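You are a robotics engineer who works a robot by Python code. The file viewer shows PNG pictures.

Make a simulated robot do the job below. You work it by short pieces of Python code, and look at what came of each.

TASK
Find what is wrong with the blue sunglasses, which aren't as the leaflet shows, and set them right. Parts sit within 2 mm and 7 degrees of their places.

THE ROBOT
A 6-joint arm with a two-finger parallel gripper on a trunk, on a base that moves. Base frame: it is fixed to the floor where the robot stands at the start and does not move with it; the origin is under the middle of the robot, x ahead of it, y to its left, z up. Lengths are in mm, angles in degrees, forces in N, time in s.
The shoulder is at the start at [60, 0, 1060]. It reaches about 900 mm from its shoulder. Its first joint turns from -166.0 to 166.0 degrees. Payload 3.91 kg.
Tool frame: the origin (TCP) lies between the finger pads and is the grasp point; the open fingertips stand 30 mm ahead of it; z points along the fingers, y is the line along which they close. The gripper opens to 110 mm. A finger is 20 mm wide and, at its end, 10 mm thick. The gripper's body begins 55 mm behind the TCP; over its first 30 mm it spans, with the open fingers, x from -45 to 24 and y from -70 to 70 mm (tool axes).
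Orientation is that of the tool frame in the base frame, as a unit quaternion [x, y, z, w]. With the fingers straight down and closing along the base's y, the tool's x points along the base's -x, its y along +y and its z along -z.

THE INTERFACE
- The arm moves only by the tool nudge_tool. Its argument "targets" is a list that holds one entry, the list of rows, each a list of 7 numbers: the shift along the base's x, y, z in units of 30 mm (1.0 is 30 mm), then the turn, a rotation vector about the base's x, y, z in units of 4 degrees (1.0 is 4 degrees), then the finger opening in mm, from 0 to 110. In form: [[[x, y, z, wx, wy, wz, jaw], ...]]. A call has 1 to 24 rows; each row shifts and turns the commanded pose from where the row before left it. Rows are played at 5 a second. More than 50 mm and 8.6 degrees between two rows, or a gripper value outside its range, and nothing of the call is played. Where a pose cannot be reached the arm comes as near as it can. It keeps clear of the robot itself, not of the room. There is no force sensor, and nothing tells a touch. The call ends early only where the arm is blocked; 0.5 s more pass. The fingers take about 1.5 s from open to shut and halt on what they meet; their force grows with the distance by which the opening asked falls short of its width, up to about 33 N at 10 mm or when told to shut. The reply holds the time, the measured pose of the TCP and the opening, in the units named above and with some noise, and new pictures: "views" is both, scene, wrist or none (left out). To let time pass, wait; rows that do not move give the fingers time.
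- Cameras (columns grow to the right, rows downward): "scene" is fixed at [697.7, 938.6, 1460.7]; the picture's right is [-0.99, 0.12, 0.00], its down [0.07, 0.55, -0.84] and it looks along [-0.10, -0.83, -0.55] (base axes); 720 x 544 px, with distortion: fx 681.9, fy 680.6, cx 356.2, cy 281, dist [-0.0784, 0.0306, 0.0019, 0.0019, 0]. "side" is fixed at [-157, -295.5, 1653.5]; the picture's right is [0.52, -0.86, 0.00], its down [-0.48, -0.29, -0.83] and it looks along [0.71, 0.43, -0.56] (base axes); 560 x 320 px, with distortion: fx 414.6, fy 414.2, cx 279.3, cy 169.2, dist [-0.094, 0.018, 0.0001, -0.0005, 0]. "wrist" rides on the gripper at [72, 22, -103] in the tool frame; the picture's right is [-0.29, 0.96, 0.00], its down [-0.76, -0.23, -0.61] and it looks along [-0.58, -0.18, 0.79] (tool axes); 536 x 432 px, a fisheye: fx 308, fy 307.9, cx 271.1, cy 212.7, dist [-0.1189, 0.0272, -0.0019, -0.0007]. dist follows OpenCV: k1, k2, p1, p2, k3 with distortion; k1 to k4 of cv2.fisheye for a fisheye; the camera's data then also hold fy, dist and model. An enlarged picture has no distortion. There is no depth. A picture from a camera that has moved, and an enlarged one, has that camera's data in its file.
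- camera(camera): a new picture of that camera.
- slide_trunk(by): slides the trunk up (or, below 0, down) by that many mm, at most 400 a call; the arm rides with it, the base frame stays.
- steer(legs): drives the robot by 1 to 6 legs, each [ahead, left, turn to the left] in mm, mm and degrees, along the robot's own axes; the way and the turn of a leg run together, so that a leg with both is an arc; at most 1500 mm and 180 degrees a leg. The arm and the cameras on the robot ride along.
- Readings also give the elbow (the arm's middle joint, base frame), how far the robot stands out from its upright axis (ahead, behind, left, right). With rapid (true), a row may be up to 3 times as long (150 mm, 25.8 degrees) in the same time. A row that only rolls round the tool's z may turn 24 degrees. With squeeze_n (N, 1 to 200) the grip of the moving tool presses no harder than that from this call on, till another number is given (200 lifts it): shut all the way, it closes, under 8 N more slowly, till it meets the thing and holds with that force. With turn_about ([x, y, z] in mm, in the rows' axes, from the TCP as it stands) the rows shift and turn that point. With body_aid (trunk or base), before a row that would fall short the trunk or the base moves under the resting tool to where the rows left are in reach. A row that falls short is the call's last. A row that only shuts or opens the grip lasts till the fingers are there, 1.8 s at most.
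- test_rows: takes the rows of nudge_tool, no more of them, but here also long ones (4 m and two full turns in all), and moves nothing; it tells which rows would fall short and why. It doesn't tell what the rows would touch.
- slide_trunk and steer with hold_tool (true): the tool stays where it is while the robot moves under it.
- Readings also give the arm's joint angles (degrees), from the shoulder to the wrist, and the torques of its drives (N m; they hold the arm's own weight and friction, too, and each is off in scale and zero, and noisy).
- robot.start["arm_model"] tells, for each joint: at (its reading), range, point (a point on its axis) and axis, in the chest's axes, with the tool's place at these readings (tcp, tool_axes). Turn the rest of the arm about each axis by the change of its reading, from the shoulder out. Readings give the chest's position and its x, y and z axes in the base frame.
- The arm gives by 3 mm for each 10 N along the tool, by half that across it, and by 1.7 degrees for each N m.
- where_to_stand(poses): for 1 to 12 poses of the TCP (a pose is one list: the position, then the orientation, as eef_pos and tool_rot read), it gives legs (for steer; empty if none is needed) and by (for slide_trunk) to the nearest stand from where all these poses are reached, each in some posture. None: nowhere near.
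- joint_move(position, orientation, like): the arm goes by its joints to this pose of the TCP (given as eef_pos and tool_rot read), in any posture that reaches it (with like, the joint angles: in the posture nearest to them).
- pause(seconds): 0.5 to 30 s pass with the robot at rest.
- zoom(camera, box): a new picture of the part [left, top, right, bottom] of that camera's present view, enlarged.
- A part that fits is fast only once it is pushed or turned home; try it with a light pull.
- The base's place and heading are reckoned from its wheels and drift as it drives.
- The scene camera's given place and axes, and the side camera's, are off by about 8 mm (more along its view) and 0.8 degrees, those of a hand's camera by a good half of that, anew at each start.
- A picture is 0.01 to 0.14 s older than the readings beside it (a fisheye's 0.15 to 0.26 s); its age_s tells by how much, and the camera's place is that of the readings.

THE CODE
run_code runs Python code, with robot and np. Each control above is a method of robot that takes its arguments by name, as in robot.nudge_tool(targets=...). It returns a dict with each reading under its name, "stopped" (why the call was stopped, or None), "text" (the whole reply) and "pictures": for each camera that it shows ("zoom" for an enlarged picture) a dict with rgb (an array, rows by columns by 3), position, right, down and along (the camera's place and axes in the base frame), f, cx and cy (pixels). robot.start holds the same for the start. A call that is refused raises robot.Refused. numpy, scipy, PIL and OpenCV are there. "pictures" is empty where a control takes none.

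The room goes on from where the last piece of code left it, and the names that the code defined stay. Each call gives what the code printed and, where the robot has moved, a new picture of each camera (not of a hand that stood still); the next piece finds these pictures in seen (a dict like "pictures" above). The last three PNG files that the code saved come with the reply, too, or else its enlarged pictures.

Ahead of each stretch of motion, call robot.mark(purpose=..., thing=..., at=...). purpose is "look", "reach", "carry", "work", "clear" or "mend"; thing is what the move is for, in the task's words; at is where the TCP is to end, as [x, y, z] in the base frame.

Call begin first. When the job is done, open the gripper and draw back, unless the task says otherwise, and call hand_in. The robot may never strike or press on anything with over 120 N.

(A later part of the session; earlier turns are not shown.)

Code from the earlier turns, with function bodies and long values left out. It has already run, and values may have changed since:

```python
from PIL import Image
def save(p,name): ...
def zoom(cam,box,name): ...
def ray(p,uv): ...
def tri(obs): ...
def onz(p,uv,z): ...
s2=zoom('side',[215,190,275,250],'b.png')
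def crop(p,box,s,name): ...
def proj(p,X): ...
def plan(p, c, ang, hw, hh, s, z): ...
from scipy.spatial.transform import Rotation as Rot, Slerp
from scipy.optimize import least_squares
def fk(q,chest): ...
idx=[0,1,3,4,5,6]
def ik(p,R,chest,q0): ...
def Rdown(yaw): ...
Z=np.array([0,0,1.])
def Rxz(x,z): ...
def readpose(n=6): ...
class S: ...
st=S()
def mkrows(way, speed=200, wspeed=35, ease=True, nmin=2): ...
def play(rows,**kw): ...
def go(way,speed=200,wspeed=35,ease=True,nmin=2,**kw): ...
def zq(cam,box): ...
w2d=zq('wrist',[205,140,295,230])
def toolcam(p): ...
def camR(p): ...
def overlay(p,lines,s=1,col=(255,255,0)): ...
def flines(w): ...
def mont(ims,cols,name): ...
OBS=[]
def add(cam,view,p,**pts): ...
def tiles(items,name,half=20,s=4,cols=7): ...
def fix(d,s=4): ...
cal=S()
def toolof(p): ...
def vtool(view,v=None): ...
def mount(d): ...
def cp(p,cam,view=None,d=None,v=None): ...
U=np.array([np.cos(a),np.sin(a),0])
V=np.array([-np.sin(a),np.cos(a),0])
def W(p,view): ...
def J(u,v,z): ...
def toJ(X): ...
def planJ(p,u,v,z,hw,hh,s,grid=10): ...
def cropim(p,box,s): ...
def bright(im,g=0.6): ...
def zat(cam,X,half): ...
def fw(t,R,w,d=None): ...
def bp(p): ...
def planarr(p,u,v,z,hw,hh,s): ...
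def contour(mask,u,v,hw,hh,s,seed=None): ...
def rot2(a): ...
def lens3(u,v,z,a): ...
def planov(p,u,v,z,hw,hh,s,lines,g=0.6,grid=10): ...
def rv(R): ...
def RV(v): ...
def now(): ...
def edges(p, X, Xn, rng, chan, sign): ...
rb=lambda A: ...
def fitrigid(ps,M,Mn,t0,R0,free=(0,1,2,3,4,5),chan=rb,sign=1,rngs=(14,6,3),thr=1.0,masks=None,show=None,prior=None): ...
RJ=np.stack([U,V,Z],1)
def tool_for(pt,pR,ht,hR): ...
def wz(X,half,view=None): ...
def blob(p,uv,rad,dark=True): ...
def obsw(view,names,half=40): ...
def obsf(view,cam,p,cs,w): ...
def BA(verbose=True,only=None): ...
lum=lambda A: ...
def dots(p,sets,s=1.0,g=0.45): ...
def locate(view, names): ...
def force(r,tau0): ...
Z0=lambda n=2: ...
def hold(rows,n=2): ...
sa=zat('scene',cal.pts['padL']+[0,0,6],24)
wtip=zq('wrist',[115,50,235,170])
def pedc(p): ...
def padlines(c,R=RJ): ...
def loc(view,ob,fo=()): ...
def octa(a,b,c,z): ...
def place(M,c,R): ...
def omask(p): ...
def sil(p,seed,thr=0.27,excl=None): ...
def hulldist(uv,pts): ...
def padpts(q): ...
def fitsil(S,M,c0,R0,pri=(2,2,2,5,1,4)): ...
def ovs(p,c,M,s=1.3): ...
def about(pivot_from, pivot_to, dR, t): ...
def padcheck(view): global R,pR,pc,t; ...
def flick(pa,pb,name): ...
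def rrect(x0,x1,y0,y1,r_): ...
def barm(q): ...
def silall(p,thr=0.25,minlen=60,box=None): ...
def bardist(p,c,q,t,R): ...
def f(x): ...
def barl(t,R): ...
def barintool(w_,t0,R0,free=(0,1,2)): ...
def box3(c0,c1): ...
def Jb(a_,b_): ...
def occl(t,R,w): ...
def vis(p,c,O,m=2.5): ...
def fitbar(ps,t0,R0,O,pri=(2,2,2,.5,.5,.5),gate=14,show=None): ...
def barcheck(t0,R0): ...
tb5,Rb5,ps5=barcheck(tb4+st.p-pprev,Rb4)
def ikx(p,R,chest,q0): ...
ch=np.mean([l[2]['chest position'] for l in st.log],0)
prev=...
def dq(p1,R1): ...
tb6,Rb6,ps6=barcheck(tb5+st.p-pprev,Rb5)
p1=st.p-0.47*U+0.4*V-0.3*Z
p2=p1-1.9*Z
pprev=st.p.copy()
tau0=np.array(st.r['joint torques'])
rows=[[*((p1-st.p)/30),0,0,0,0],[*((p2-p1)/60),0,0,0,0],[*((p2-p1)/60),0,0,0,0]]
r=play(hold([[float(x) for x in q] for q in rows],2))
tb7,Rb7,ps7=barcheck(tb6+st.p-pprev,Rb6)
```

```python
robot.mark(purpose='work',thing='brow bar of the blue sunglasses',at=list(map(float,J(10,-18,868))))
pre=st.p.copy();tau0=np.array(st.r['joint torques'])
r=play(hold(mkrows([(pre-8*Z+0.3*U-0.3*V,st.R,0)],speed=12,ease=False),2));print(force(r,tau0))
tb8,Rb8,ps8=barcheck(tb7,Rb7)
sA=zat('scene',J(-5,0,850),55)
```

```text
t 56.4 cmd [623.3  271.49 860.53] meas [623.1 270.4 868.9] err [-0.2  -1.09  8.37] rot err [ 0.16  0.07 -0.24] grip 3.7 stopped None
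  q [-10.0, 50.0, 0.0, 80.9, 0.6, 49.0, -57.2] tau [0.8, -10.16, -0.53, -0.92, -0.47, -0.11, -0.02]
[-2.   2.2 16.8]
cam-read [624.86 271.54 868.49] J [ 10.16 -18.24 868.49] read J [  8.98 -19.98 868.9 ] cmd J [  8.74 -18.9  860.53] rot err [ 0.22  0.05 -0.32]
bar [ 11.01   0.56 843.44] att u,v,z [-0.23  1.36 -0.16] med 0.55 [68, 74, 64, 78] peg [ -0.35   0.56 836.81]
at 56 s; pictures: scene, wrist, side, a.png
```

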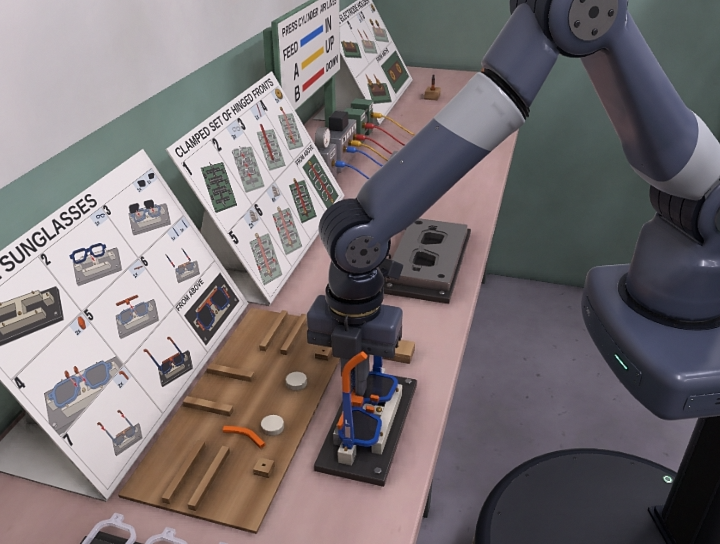

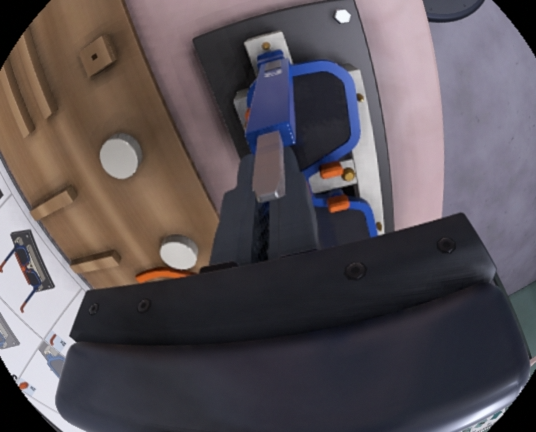

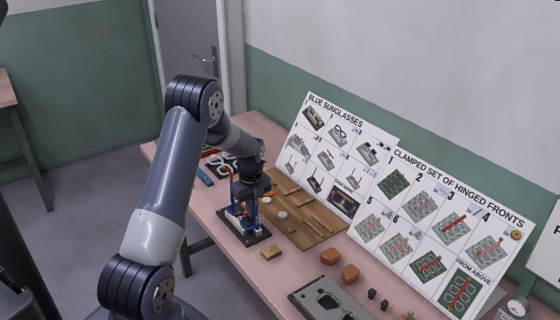

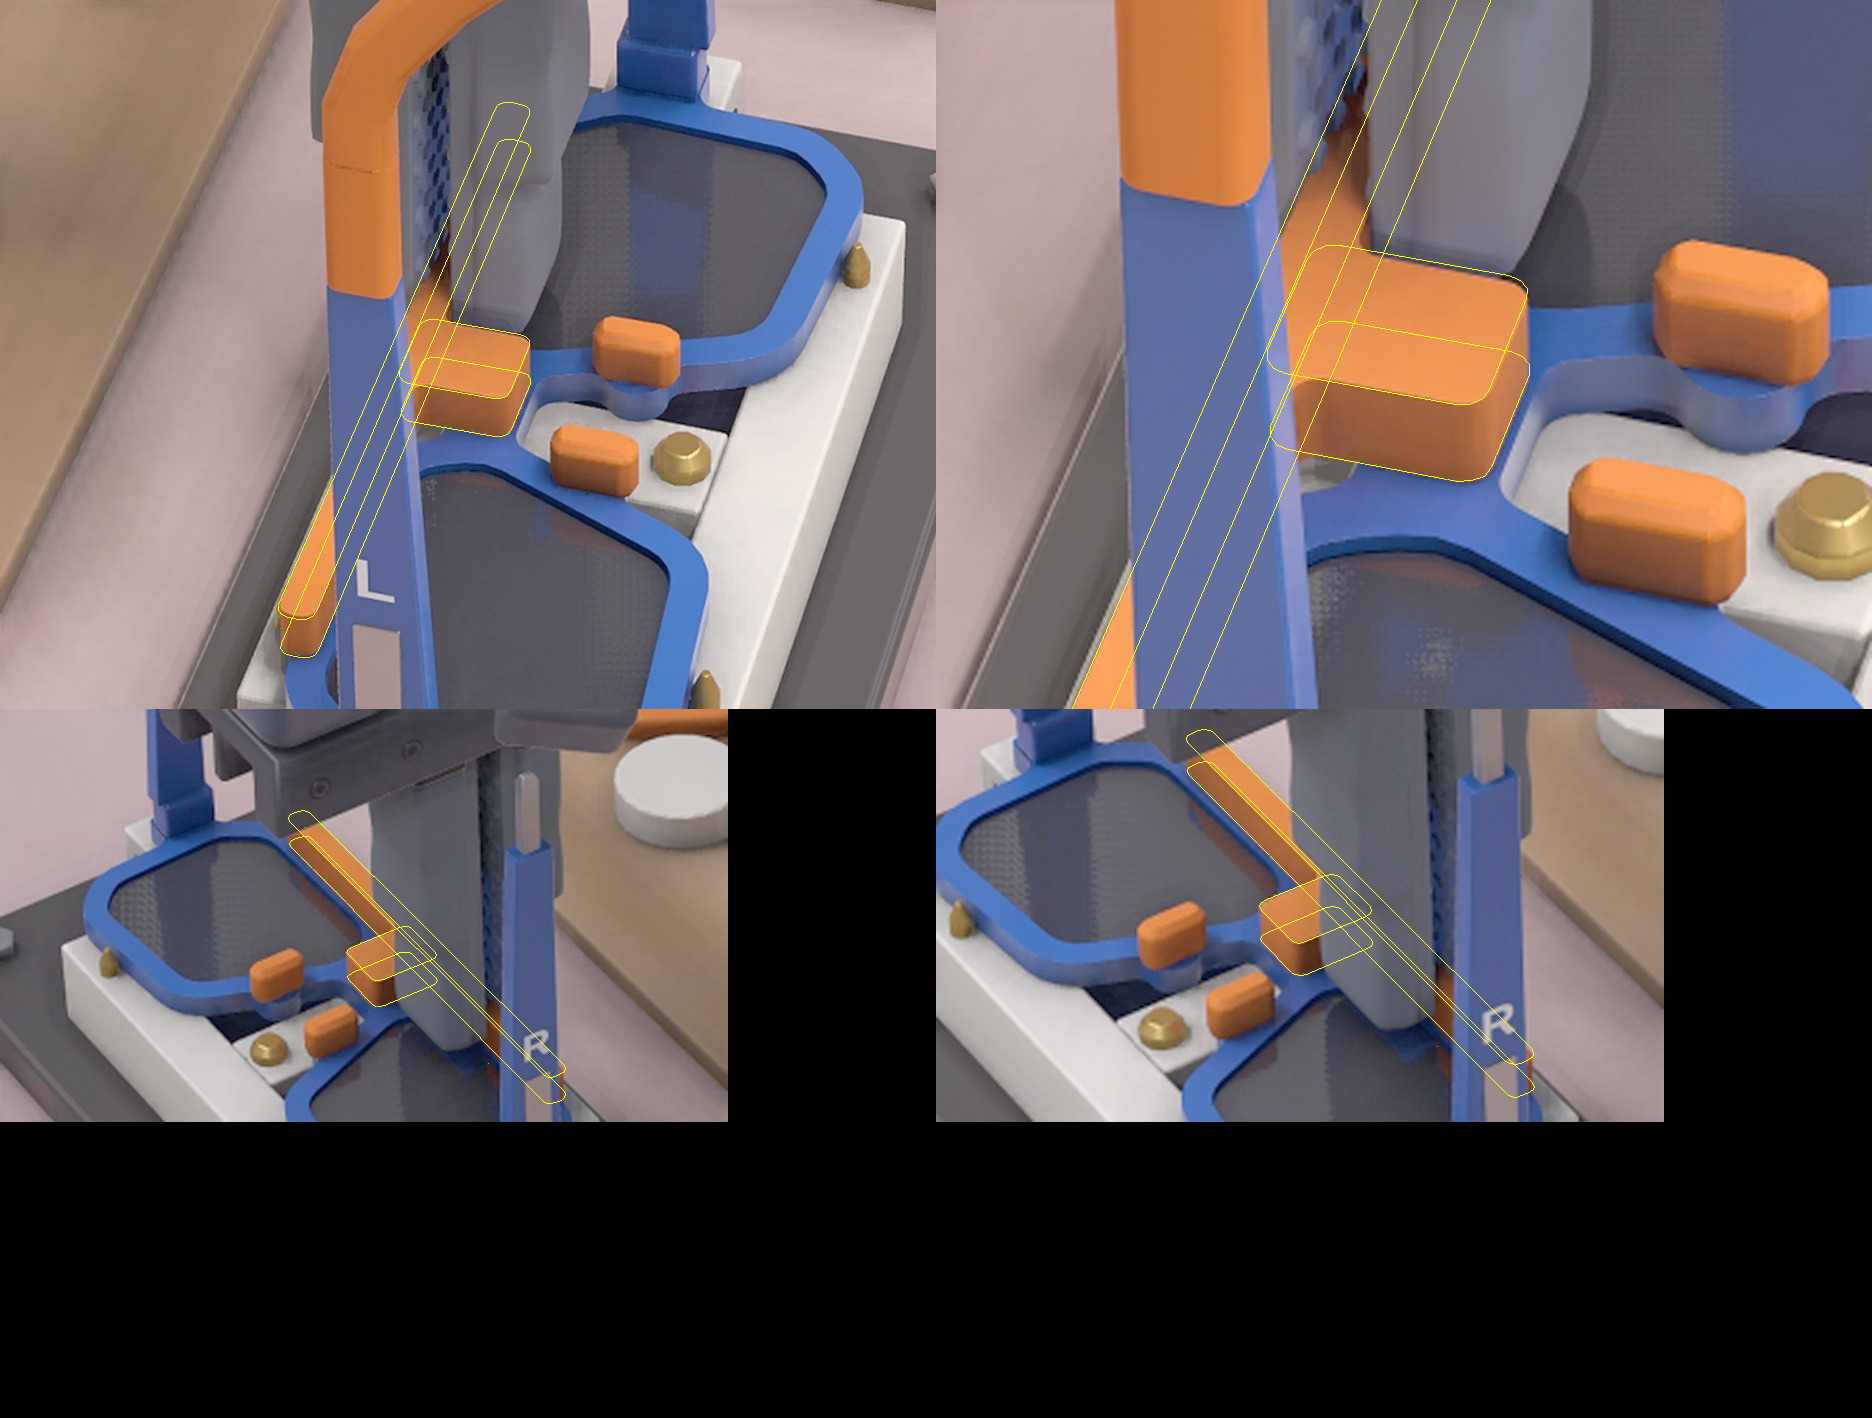

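```python
r=play(hold(mkrows([(pre+1.3*Z+0.3*U-0.3*V,st.R,0)],speed=15,ease=False),2));print(force(r,tau0))
sB=zat('scene',J(-5,0,850),55);flick(sA,sB,'a.png')
s_=zat('scene',J(2,0,840),20);flick(ps8[1],s_,'b.png')
```

```text
t 57.7 cmd [623.3  271.49 869.83] meas [622.7 269.1 870. ] err [-0.6  -2.39  0.17] rot err [ 0.1   0.16 -0.4 ] grip 3.7 stopped None
  q [-9.9, 49.6, 0.0, 81.2, 0.6, 49.1, -57.2] tau [-0.23, -17.97, -0.37, -4.82, -0.14, 0.18, -0.04]
[-0.8  0.5  0.8]
at 58 s; pictures: scene, wrist, side, a.png, b.png
```

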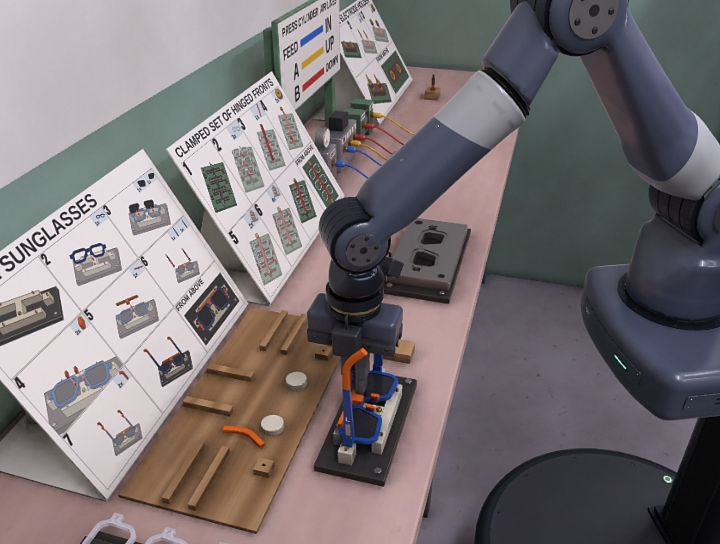

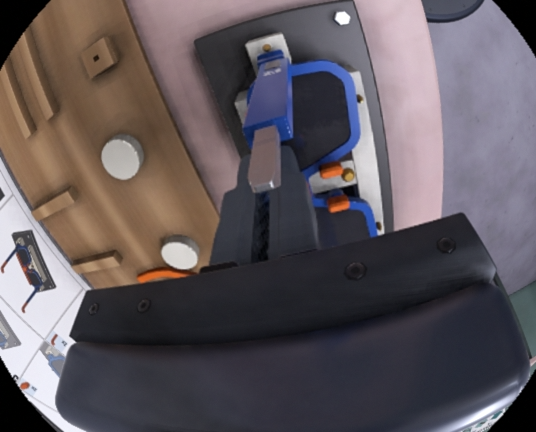

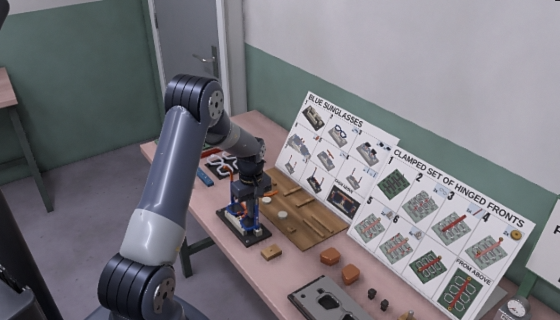

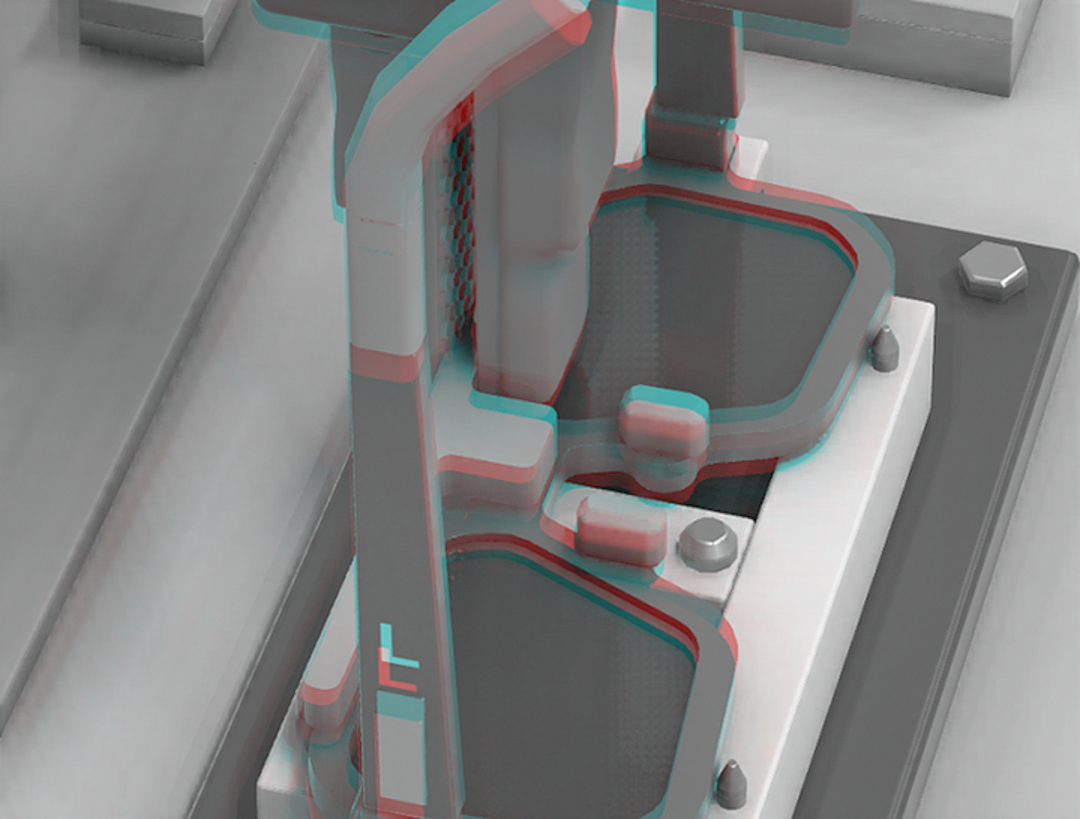

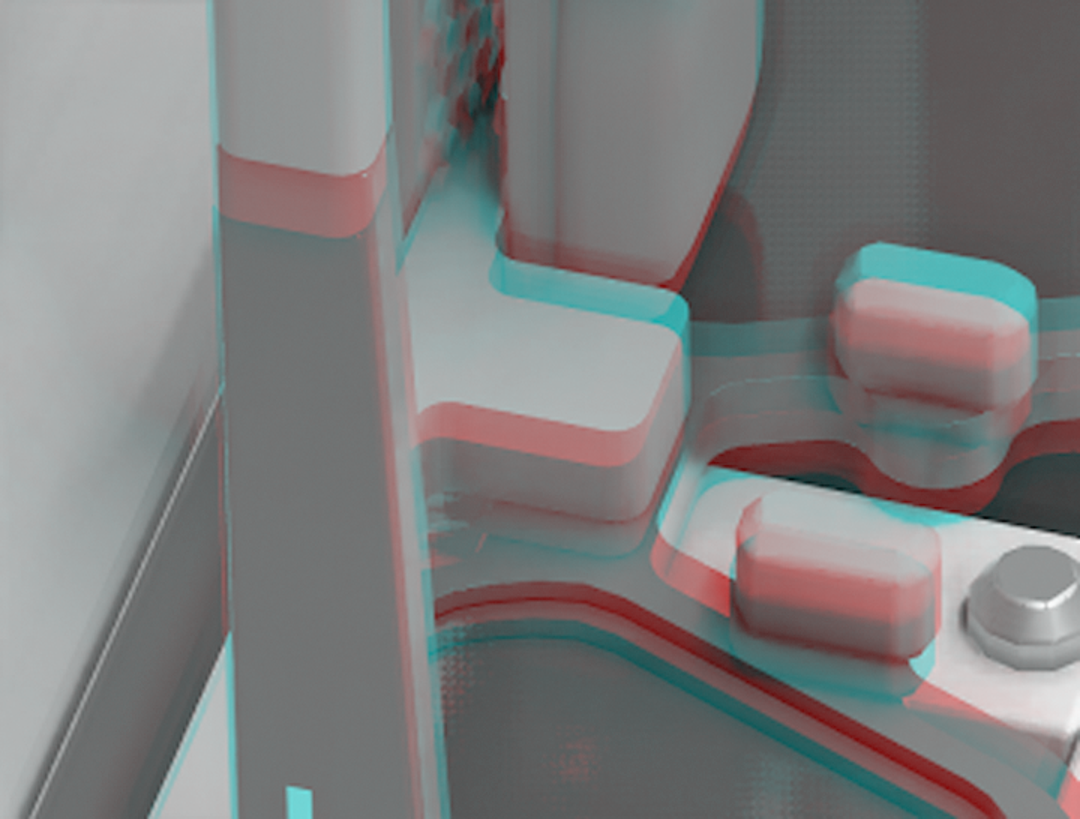

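```python
robot.mark(purpose='clear',thing='brow bar of the blue sunglasses',at=list(map(float,J(10,-18,881))))
r=play(mkrows([(pre-2*Z+0.4*U-0.1*V,st.R,0)],speed=10,ease=False)+[[0,0,0,0,0,0,0],[0,0,0,0,0,0,9.5]])
robot.mark(purpose='reach',thing='left nose pad of the blue sunglasses',at=list(map(float,J(-17.5,18,870))))
Rt3=RV(2.5*U)@RV([0,-0.15,0.2])@Rdown(246.9)
r=play(hold(mkrows([(J(8.8,-18.8,882),st.R,10),(J(-10,8,884),RV(1.5*U)@Rdown(247),17),(J(-18.5,17.2,879.5),Rt3,17)],speed=45),1))
t,R=now()
sp=zat('scene',J(-12,8,842),26);dp=zat('side',J(-12,8,842),16);wq=zq('wrist',[215,95,315,195])
mont([bright(Image.fromarray(p['rgb'])) for p in (sp,wq,dp)],2,'a.png')
```

```text
t 58.9 cmd [623.47 271.64 866.53] meas [624.5 270.2 866.1] err [ 1.03 -1.44 -0.43] rot err [-0.19  0.38 -0.24] grip 9.4 stopped None
  q [-10.1, 50.2, 0.0, 80.9, 0.3, 49.1, -56.9] tau [-0.8, -18.32, -0.58, -4.65, -0.04, 0.02, 0.04]
t 61.3 cmd [612.39 315.38 879.5 ] meas [612.3 313.4 881. ] err [-0.09 -1.98  1.5 ] rot err [-0.24  0.3  -0.09] grip 16.4 stopped None
  q [-14.6, 48.0, 0.0, 82.3, 2.5, 48.3, -54.3] tau [-0.15, -17.65, -0.49, -5.15, 0.03, 0.09, -0.03]
cam-read [613.33 314.49 880.84] J [-17.29  16.75 880.84] read J [-17.81  15.34 881.  ] cmd J [-18.5  17.2 879.5] rot err [-0.22  0.35  0.04]
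at 61 s; pictures: scene, wrist, side, a.png
```

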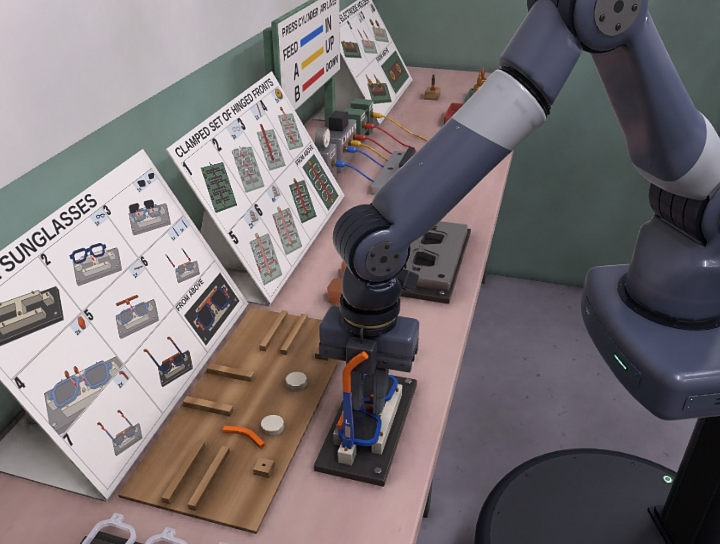

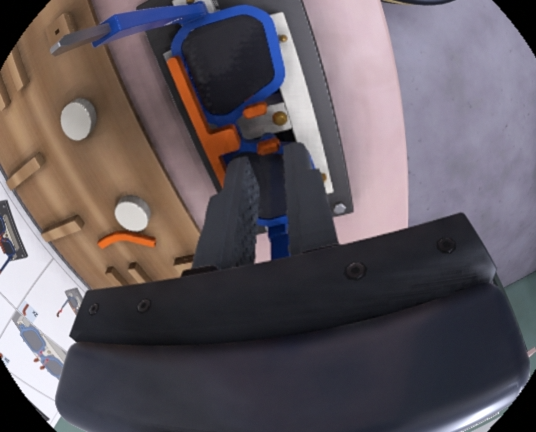

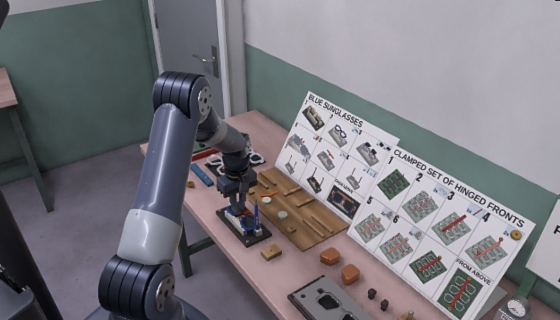

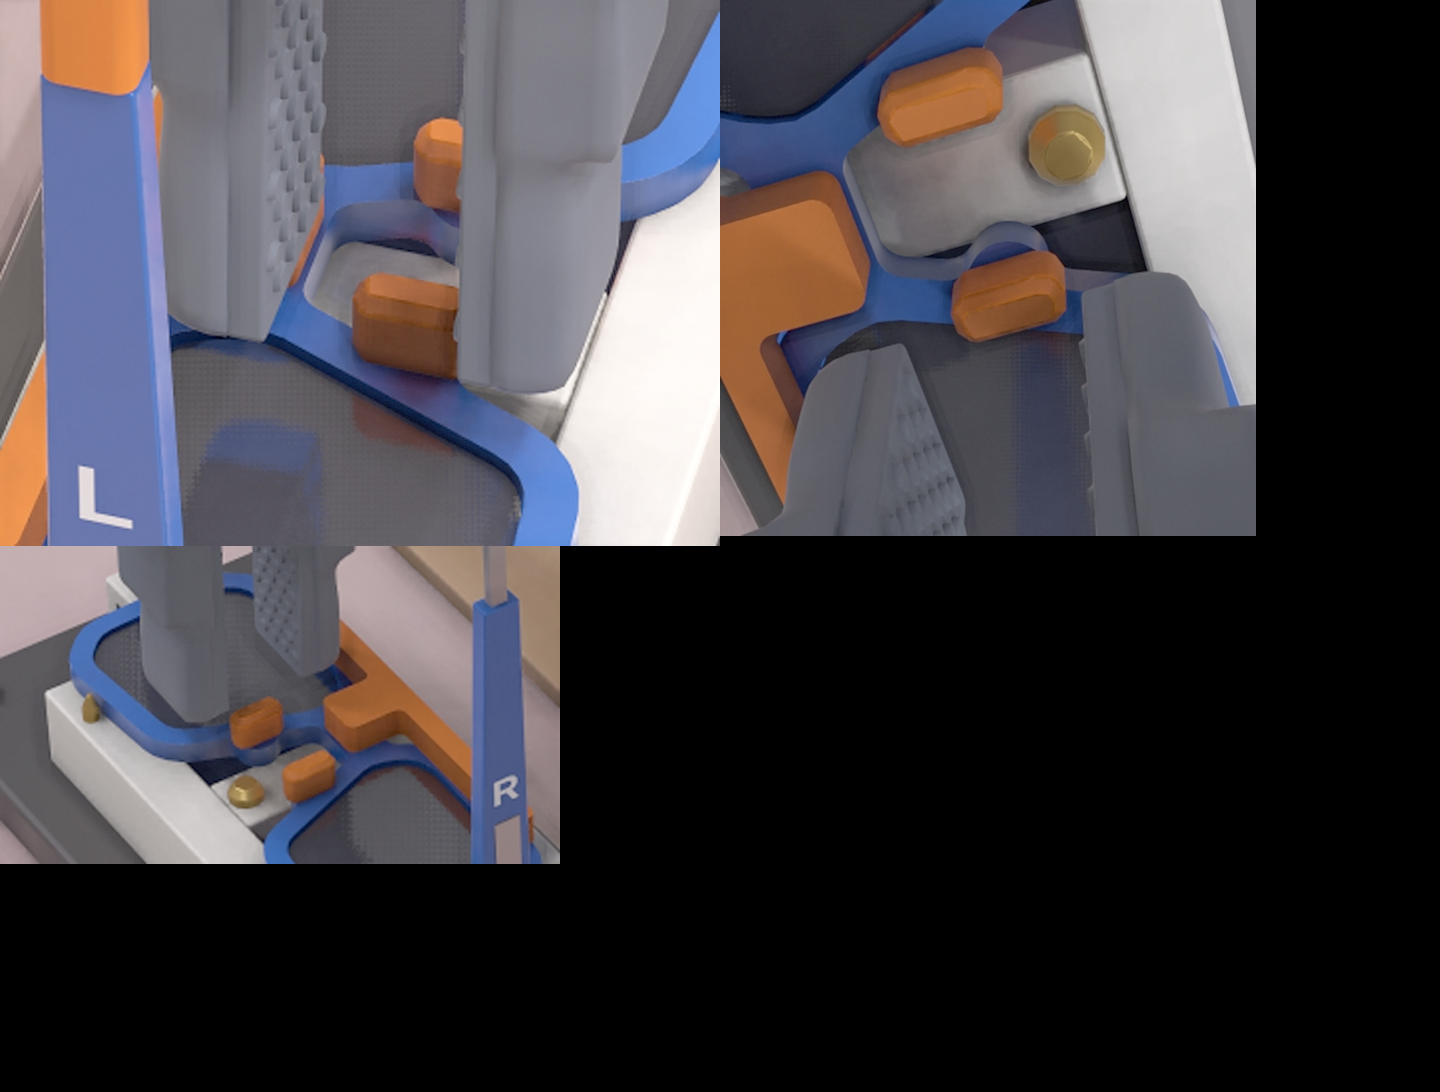

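```python
T=obsw('wq',['boltL']);o=OBS.pop();wp=wz(cal.pts['ped'],35)
t,R=loc('wq',[(o[2],'boltL',o[4]+np.array([-1,3])),(wp,'ped',pedc(W(wp,None))),(wq,'cpin',(349,154))],[('scene',sp,-1,-1,17,(264,341)),('side',dp,1,-1,17,(300,129))])
print('padL',toJ(onz(W(wq,'wq'),(291,314),844.6)),'padR',toJ(onz(W(wq,'wq'),(220,114),844.6)),'tab corner',toJ(onz(W(wq,'wq'),(130,318),843.6)))
print([toJ(t+R@np.array([x,y,30])) for x in(10,-10) for y in(-8.5,8.5)])
```

```text
fit n 89 med 0.28 dx [-3.94 -0.32  3.92  0.    0.    0.  ]
wq res [-0.7 -0.   0.6 -0.1 -0.1 -0.1 -0.4  0.6  0.4  0.8] v [ 0.66 -0.47 -0.67 -0.02  0.03  0.01] tool J [-16.5   16.57 880.17] cmd J [-18.5  17.2 879.5] rot err [-0.24  0.38  0.05] att [ 2.06 -0.76  0.24]
padL [-17.6   10.76 844.6 ] padR [-17.38 -10.67 844.6 ] tab corner [ -1.7    6.88 843.6 ]
[array([ -8.02,   7.76, 849.79]), array([-25.02,   7.69, 849.83]), array([ -8.1 ,  27.74, 850.56]), array([-25.1 ,  27.68, 850.59])]
at 61 s; pictures: 297_zoom.png, 299_zoom.png
```

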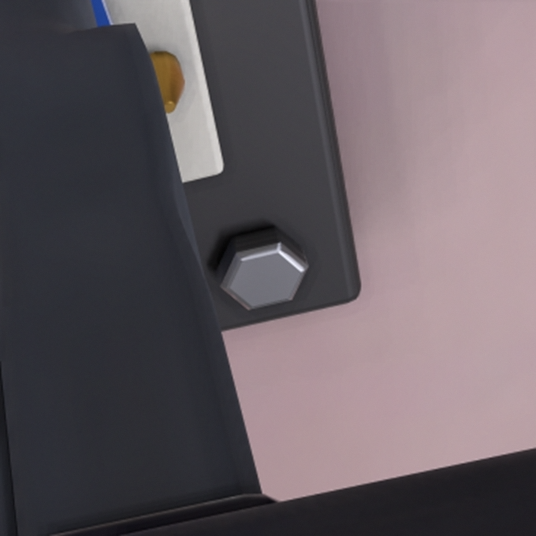

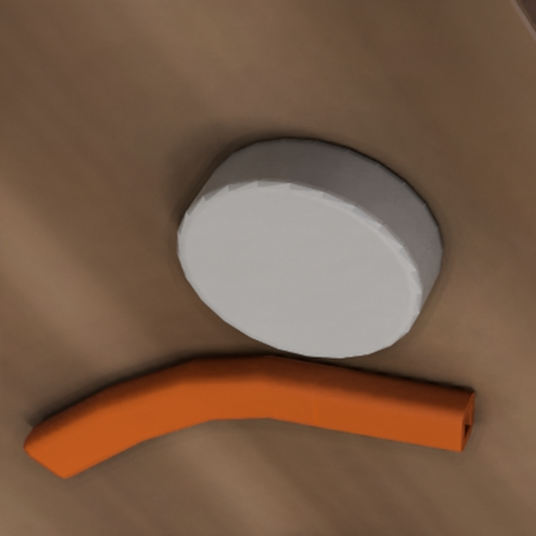

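```python
tau0=np.array(st.r['joint torques'])
r=play(hold(mkrows([(st.p-1.0*U+0.8*V-4*Z,st.R,16),(st.p-1.0*U+0.8*V-10.8*Z,st.R,16)],speed=20,ease=False),1));print(force(r,tau0));t,R=now()
if t[2]<871.3:
    r=play([[0,0,0,0,0,0,0]],squeeze_n=10)
sA=zat('scene',J(-10,0,850),55);sp=zat('scene',J(-12,8,842),26);dp=zat('side',J(-12,8,842),16)
mont([bright(Image.fromarray(p['rgb'])) for p in (sp,dp)],2,'a.png')
```

```text
t 62.6 cmd [611.79 316.51 868.7 ] meas [613.2 315.4 870.3] err [ 1.41 -1.11  1.6 ] rot err [-0.24  0.3  -0.09] grip 16.4 stopped None
  q [-14.8, 49.2, 0.0, 82.4, 2.5, 47.0, -54.1] tau [-0.5, -18.26, -0.5, -4.63, -0.01, -0.02, -0.02]
[ 1.5  0.4 -1.6]
cam-read [612.87 316.38 870.06] J [-18.46  18.3  870.06] read J [-17.76  17.53 870.3 ] cmd J [-19.5  18.  868.7] rot err [-0.17  0.38  0.06]
t 63.3 cmd [611.79 316.51 868.7 ] meas [612.8 315.  870.4] err [ 1.01 -1.51  1.7 ] rot err [ 0.02  0.33 -0.09] grip 11.0 stopped None
  q [-14.7, 49.2, 0.0, 82.4, 2.8, 47.1, -54.5] tau [-0.89, -16.93, -0.42, -5.17, -0.1, -0.01, 0.02]
at 63 s; pictures: scene, wrist, side, a.png
```

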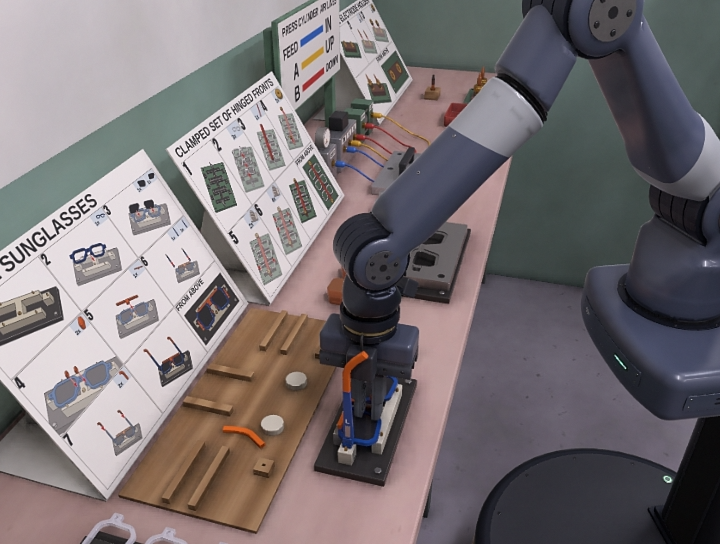

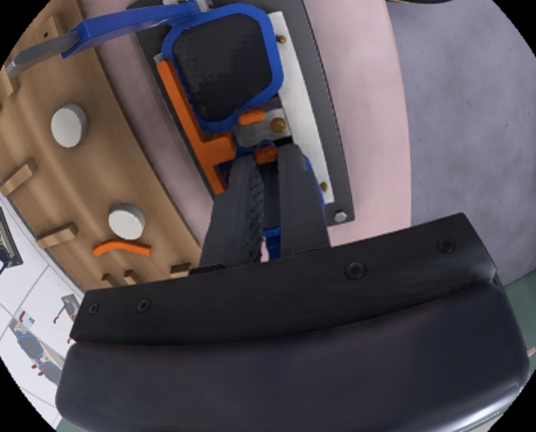

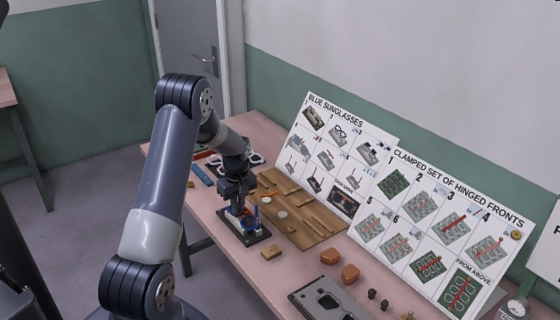

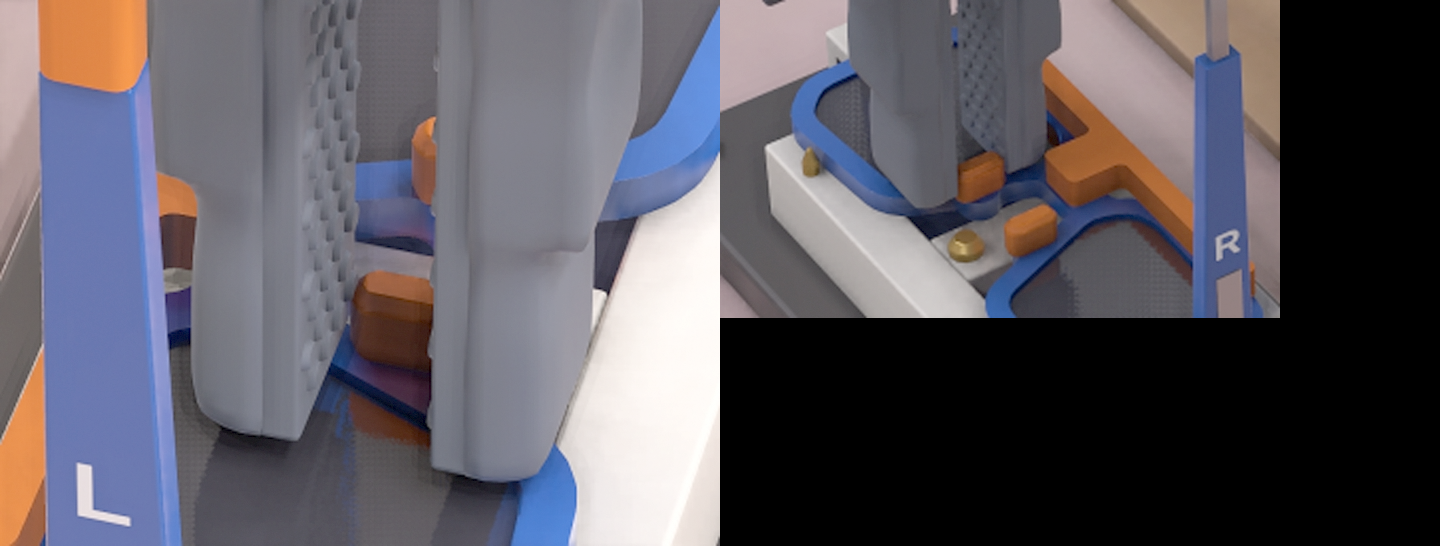

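```python
robot.mark(purpose='work',thing='left nose pad of the blue sunglasses',at=list(map(float,J(-17.5,18,871.5))))
pre=st.p.copy()
r=play(hold(mkrows([(pre+1.8*Z,st.R,0)],nmin=2,ease=False),2))
sB=zat('scene',J(-10,0,850),55);flick(sA,sB,'a.png');flick(dp,zat('side',J(-12,8,842),16),'b.png')
```

```text
t 64.3 cmd [611.79 316.51 870.5 ] meas [612.2 315.8 870. ] err [ 0.41 -0.71 -0.5 ] rot err [ 0.02  0.33 -0.09] grip 11.0 stopped None
  q [-14.7, 49.0, 0.0, 82.4, 2.8, 47.3, -54.5] tau [-0.34, -18.46, -0.43, -4.77, 0.01, -0.03, -0.04]
at 64 s; pictures: scene, wrist, side, a.png, b.png
```

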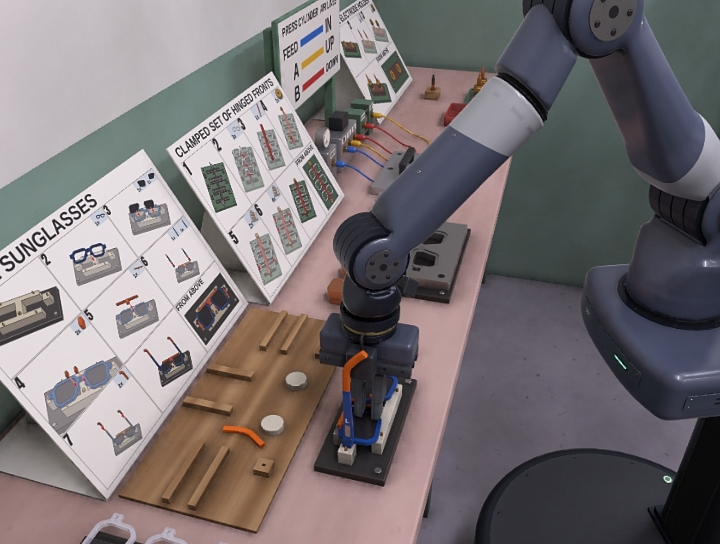

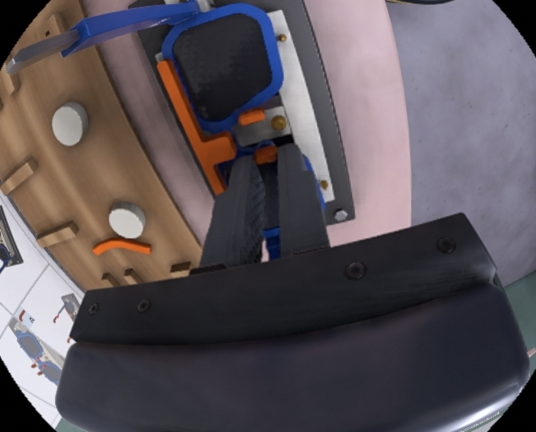

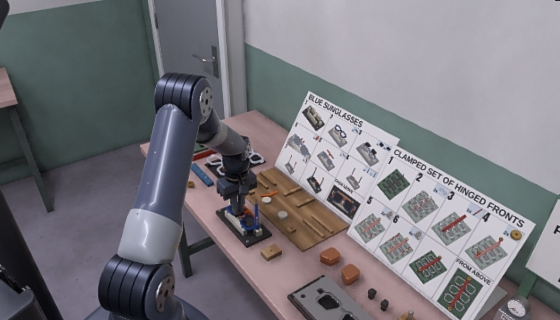

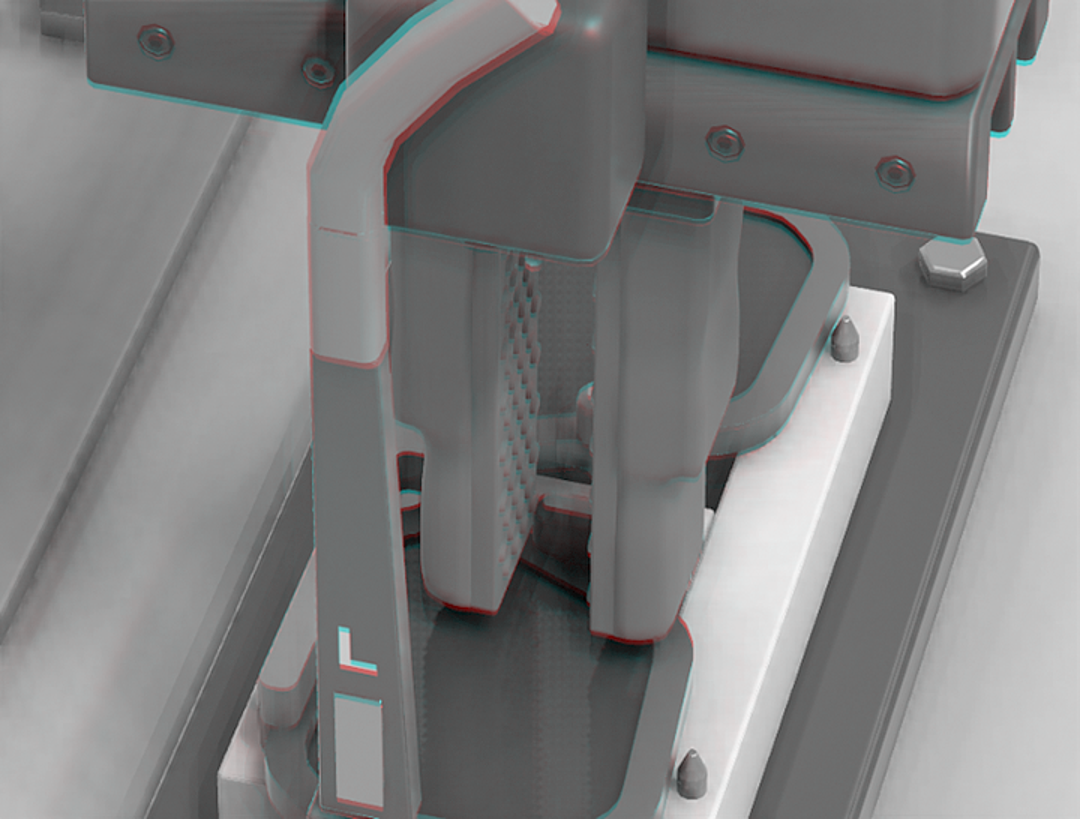

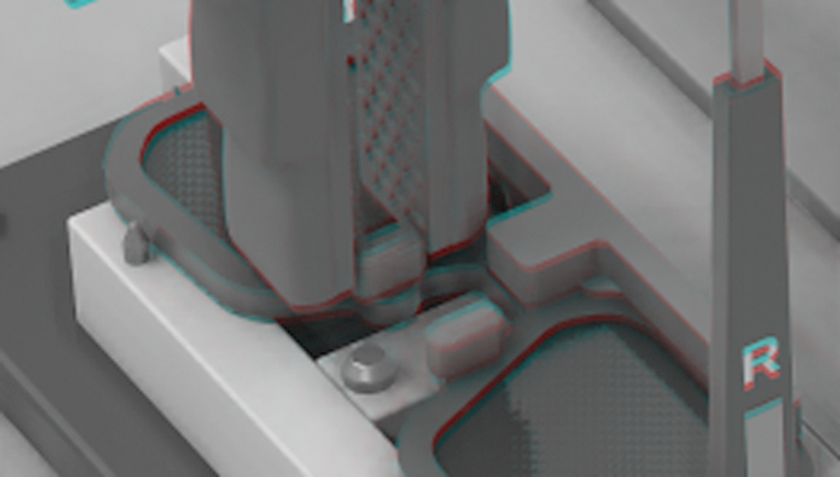

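```python
stip=zq('scene',[215,408,275,456]);dtip=zat('side',J(128,72,808),18)
wtip2=wz(J(128,72,808),40)
mont([bright(planJ(p,128,72,811,22,38,10,5)) for p in (W(wtip,'wa'),cp(stip,'scene'),W(wtip2,None),W(w2d,'w2'))],4,'a.png')
sL=zat('scene',J(-15,70,950),28);bright(Image.fromarray(sL['rgb'])).save('b.png')
sR=zat('scene',J(-5,-70,930),16);dR=zat('side',J(-5,-70,930),10);mont([bright(Image.fromarray(p['rgb'])) for p in (sR,dR)],2,'c.png')
```

```text
at 64 s; pictures: a.png, b.png, c.png
```

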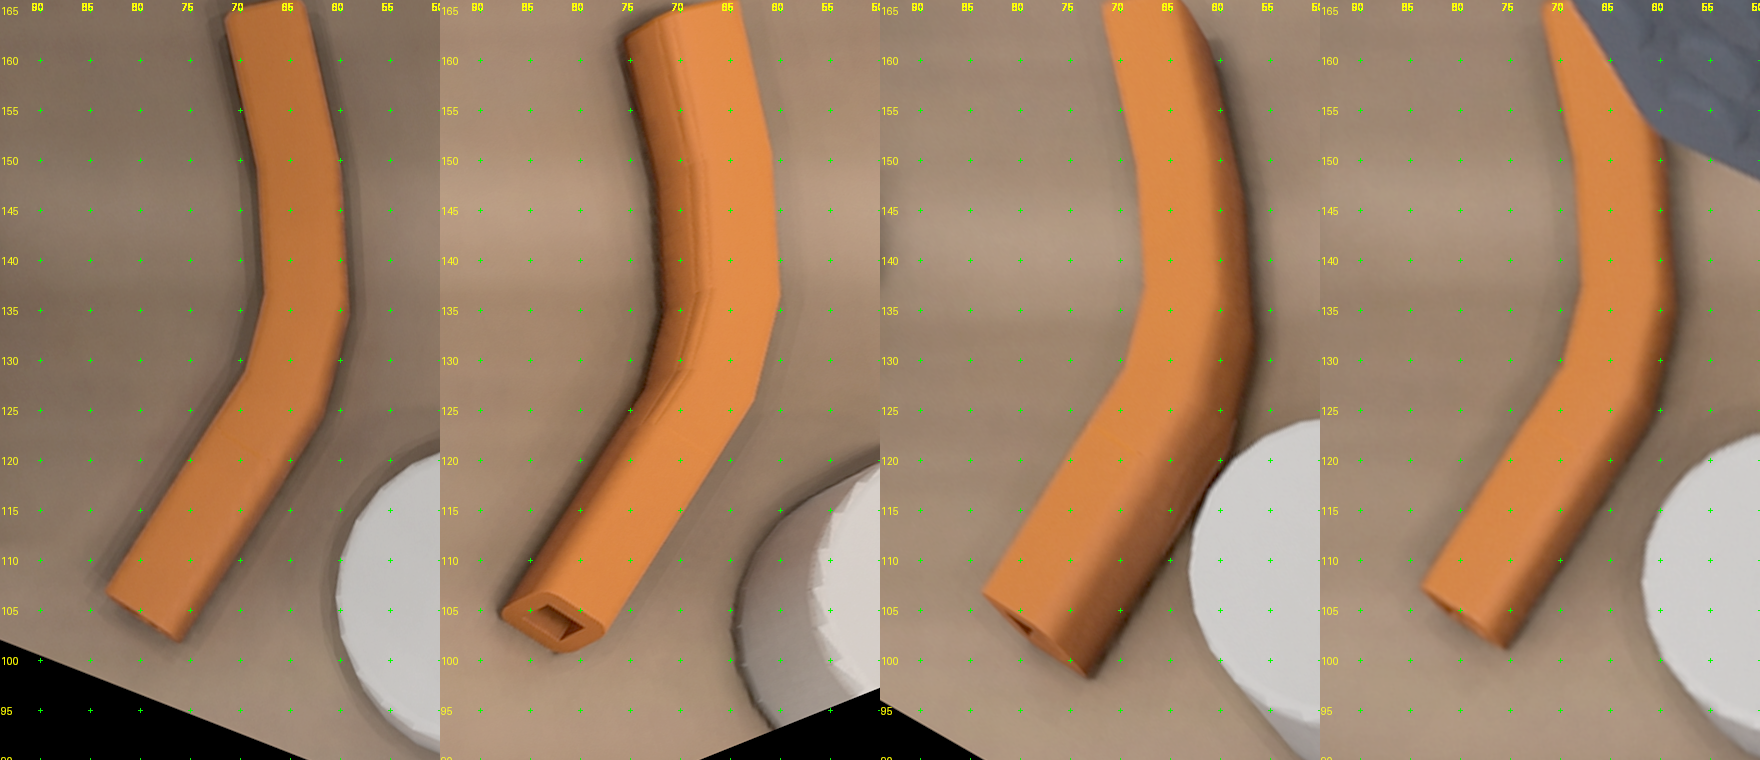

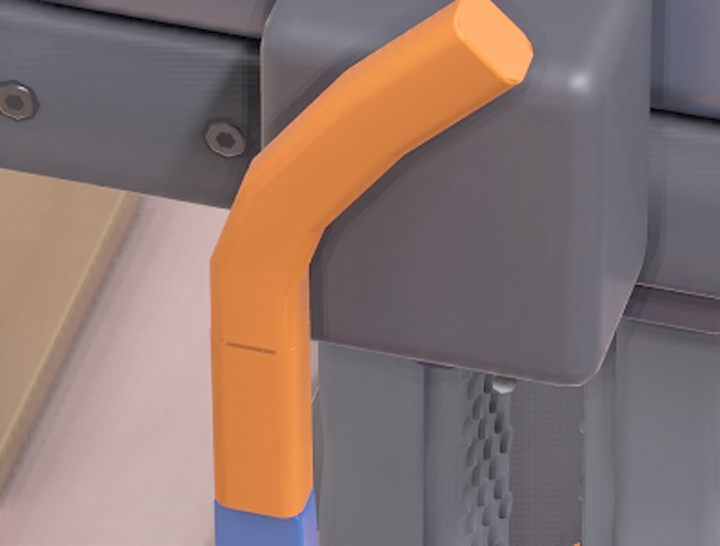

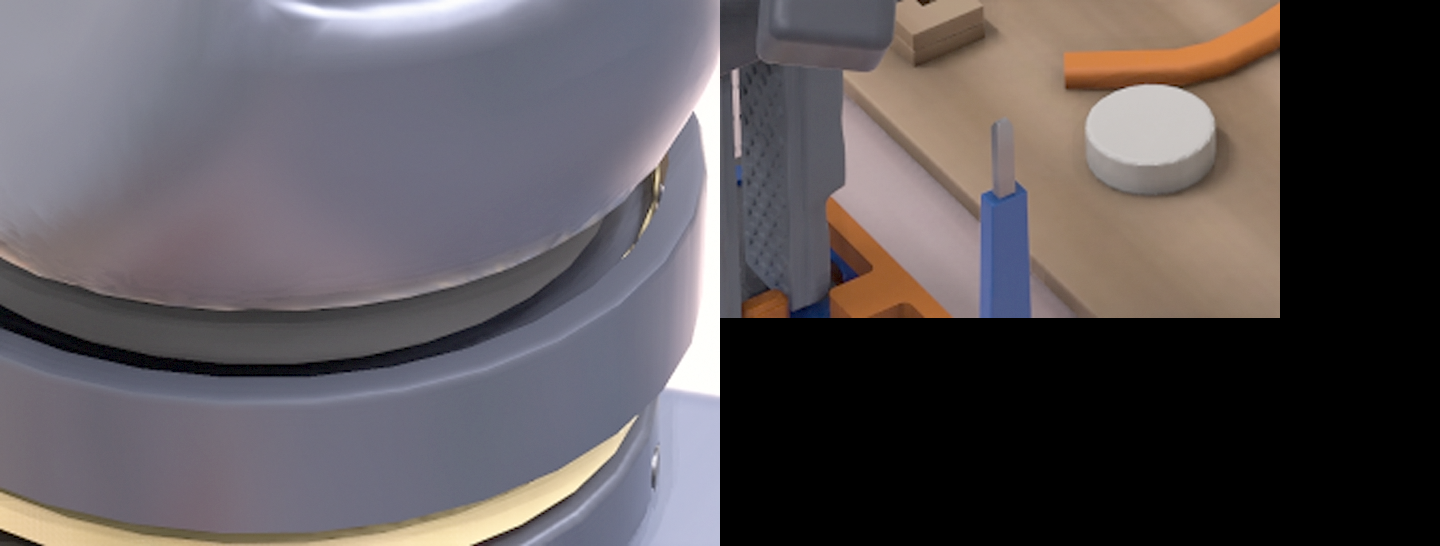

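```python
def tipm(q):
    # frame: origin at the socket mouth, z up the straight part, bends toward -x, y across the thickness
    L=q[:4];A=np.radians(np.r_[0,q[4:7]]);w,h,r_=q[7:10]
    D=np.c_[-np.sin(A),0*A,np.cos(A)];N=np.c_[np.cos(A),0*A,np.sin(A)];P=np.vstack([[0,0,0],np.cumsum(D*L[:,None],0)])
    cs=rrect(-w/2,w/2,-h/2,h/2,r_);rings=[]
    for i in range(5):
        n=N[0] if i==0 else N[3] if i==4 else (N[i-1]+N[i])/(1+N[i-1]@N[i])
        ww=1 if i<2 else 1-(1-q[10])*(i-1)/3
        rings.append(P[i]+cs[:,:1]*ww*n+cs[:,1:]*[0,1,0])
    return rings
def tipdist(p,c,q,t,R):
    uv=[proj(p,m@R.T+t) for m in tipm(q)];return np.min([hulldist(np.vstack(uv[i:i+2]),c) for i in range(4)],0)+0.4
def Rflat(a_):
    z=np.cos(np.radians(a_))*U+np.sin(np.radians(a_))*V;y=-Z;return np.stack([np.cross(y,z),y,z],1)
q0=np.array([26.2,9.3,14,16,18,35.8,44.5,8.5,6,1.5,.95]);tt0=J(104.4,79.7,808.4)
St=[(p,silall(p,0.3)) for p in (W(wtip,'wa'),cp(stip,'scene'),cp(sa,'scene'),cp(dR,'side'),cp(s2,'side'),W(w2d,'w2'),W(wp,'wq'))]
St=[(p,c[np.abs(tipdist(p,c,q0,tt0,Rflat(-32.5)))<9]) for p,c in St]
def f(x): return np.r_[np.concatenate([tipdist(p,c,x[:11],tt0+x[11:14],Rflat(-32.5+x[14])) for p,c in St]),(x[9]-1.5)*5]
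s=least_squares(f,np.r_[q0,0,0,0,0],loss='cauchy',f_scale=0.8);tq=s.x[:11];tp=tt0+s.x[11:14];tR=Rflat(-32.5+s.x[14])
print(s.x.round(2),toJ(tp),np.median(np.abs(s.fun)))
def tipl(t,R): 
    m=[x@R.T+t for x in tipm(tq)];return m+[np.array([x[k] for x in m]) for k in (0,3,4,7,8,11,12,15)]
mont([bright(overlay(p,tipl(tp,tR))) for p,c in (St[0],St[1],St[4],St[6])],2,'a.png')
# grip on the middle of the bend
rg=tipm(tq);cen=[m[:-1].mean(0) for m in rg];A2=np.radians(tq[5]);d2=np.array([-np.sin(A2),0,np.cos(A2)]);n2=np.array([np.cos(A2),0,np.sin(A2)])
gc=(cen[2]+cen[3])/2+1.2*d2-0.35*n2;print(gc,toJ(tp+tR@gc))
hR=np.stack([-d2,np.cross([0,1,0],-d2),[0,1,0]],1)  # tool axes in the tip's frame
ht=gc+np.array([0,tq[8]/2-0.7-30,0])
pickT,pickR=tp+tR@ht,tR@hR;print('pick',toJ(pickT),rv(pickR@Rdown(160).T))
plT,plR=J(-5.2,-69.6,923)+RJ@ht,RJ@hR;print('place',toJ(plT))
print(ik(pickT,pickR,ch,[-12,65,0,50,0,65,30]),ik(plT,plR,ch,[25,58,0,99,88,90,165]),ik(plT+[0,0,25],plR,ch,[25,58,0,99,88,90,165]))
```

```text
[26.73  9.46 13.48 15.66 17.99 35.81 44.9   8.49  6.72  2.13  0.98  0.93  0.45  0.08  0.07] [105.08  80.47 808.48] 0.6031279652034328
[-7.84965997  0.         41.95443384] [144.7   64.6  808.48]
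pick [144.7   64.6  835.82] [0.         0.         0.30841855]
place [-13.05 -96.94 964.95]
(array([-9.8, 75.7,  0. , 33.4, -0. , 70.9, 29.5]), np.float64(0.0)) (array([ 24.8,  56.5,   0. , 100.5,  88.4,  90.6, 167.2]), np.float64(0.0)) (array([ 24.8,  52.5,   0. , 101.5,  88.4,  90.7, 170.1]), np.float64(0.0))
at 64 s; pictures: a.png
```

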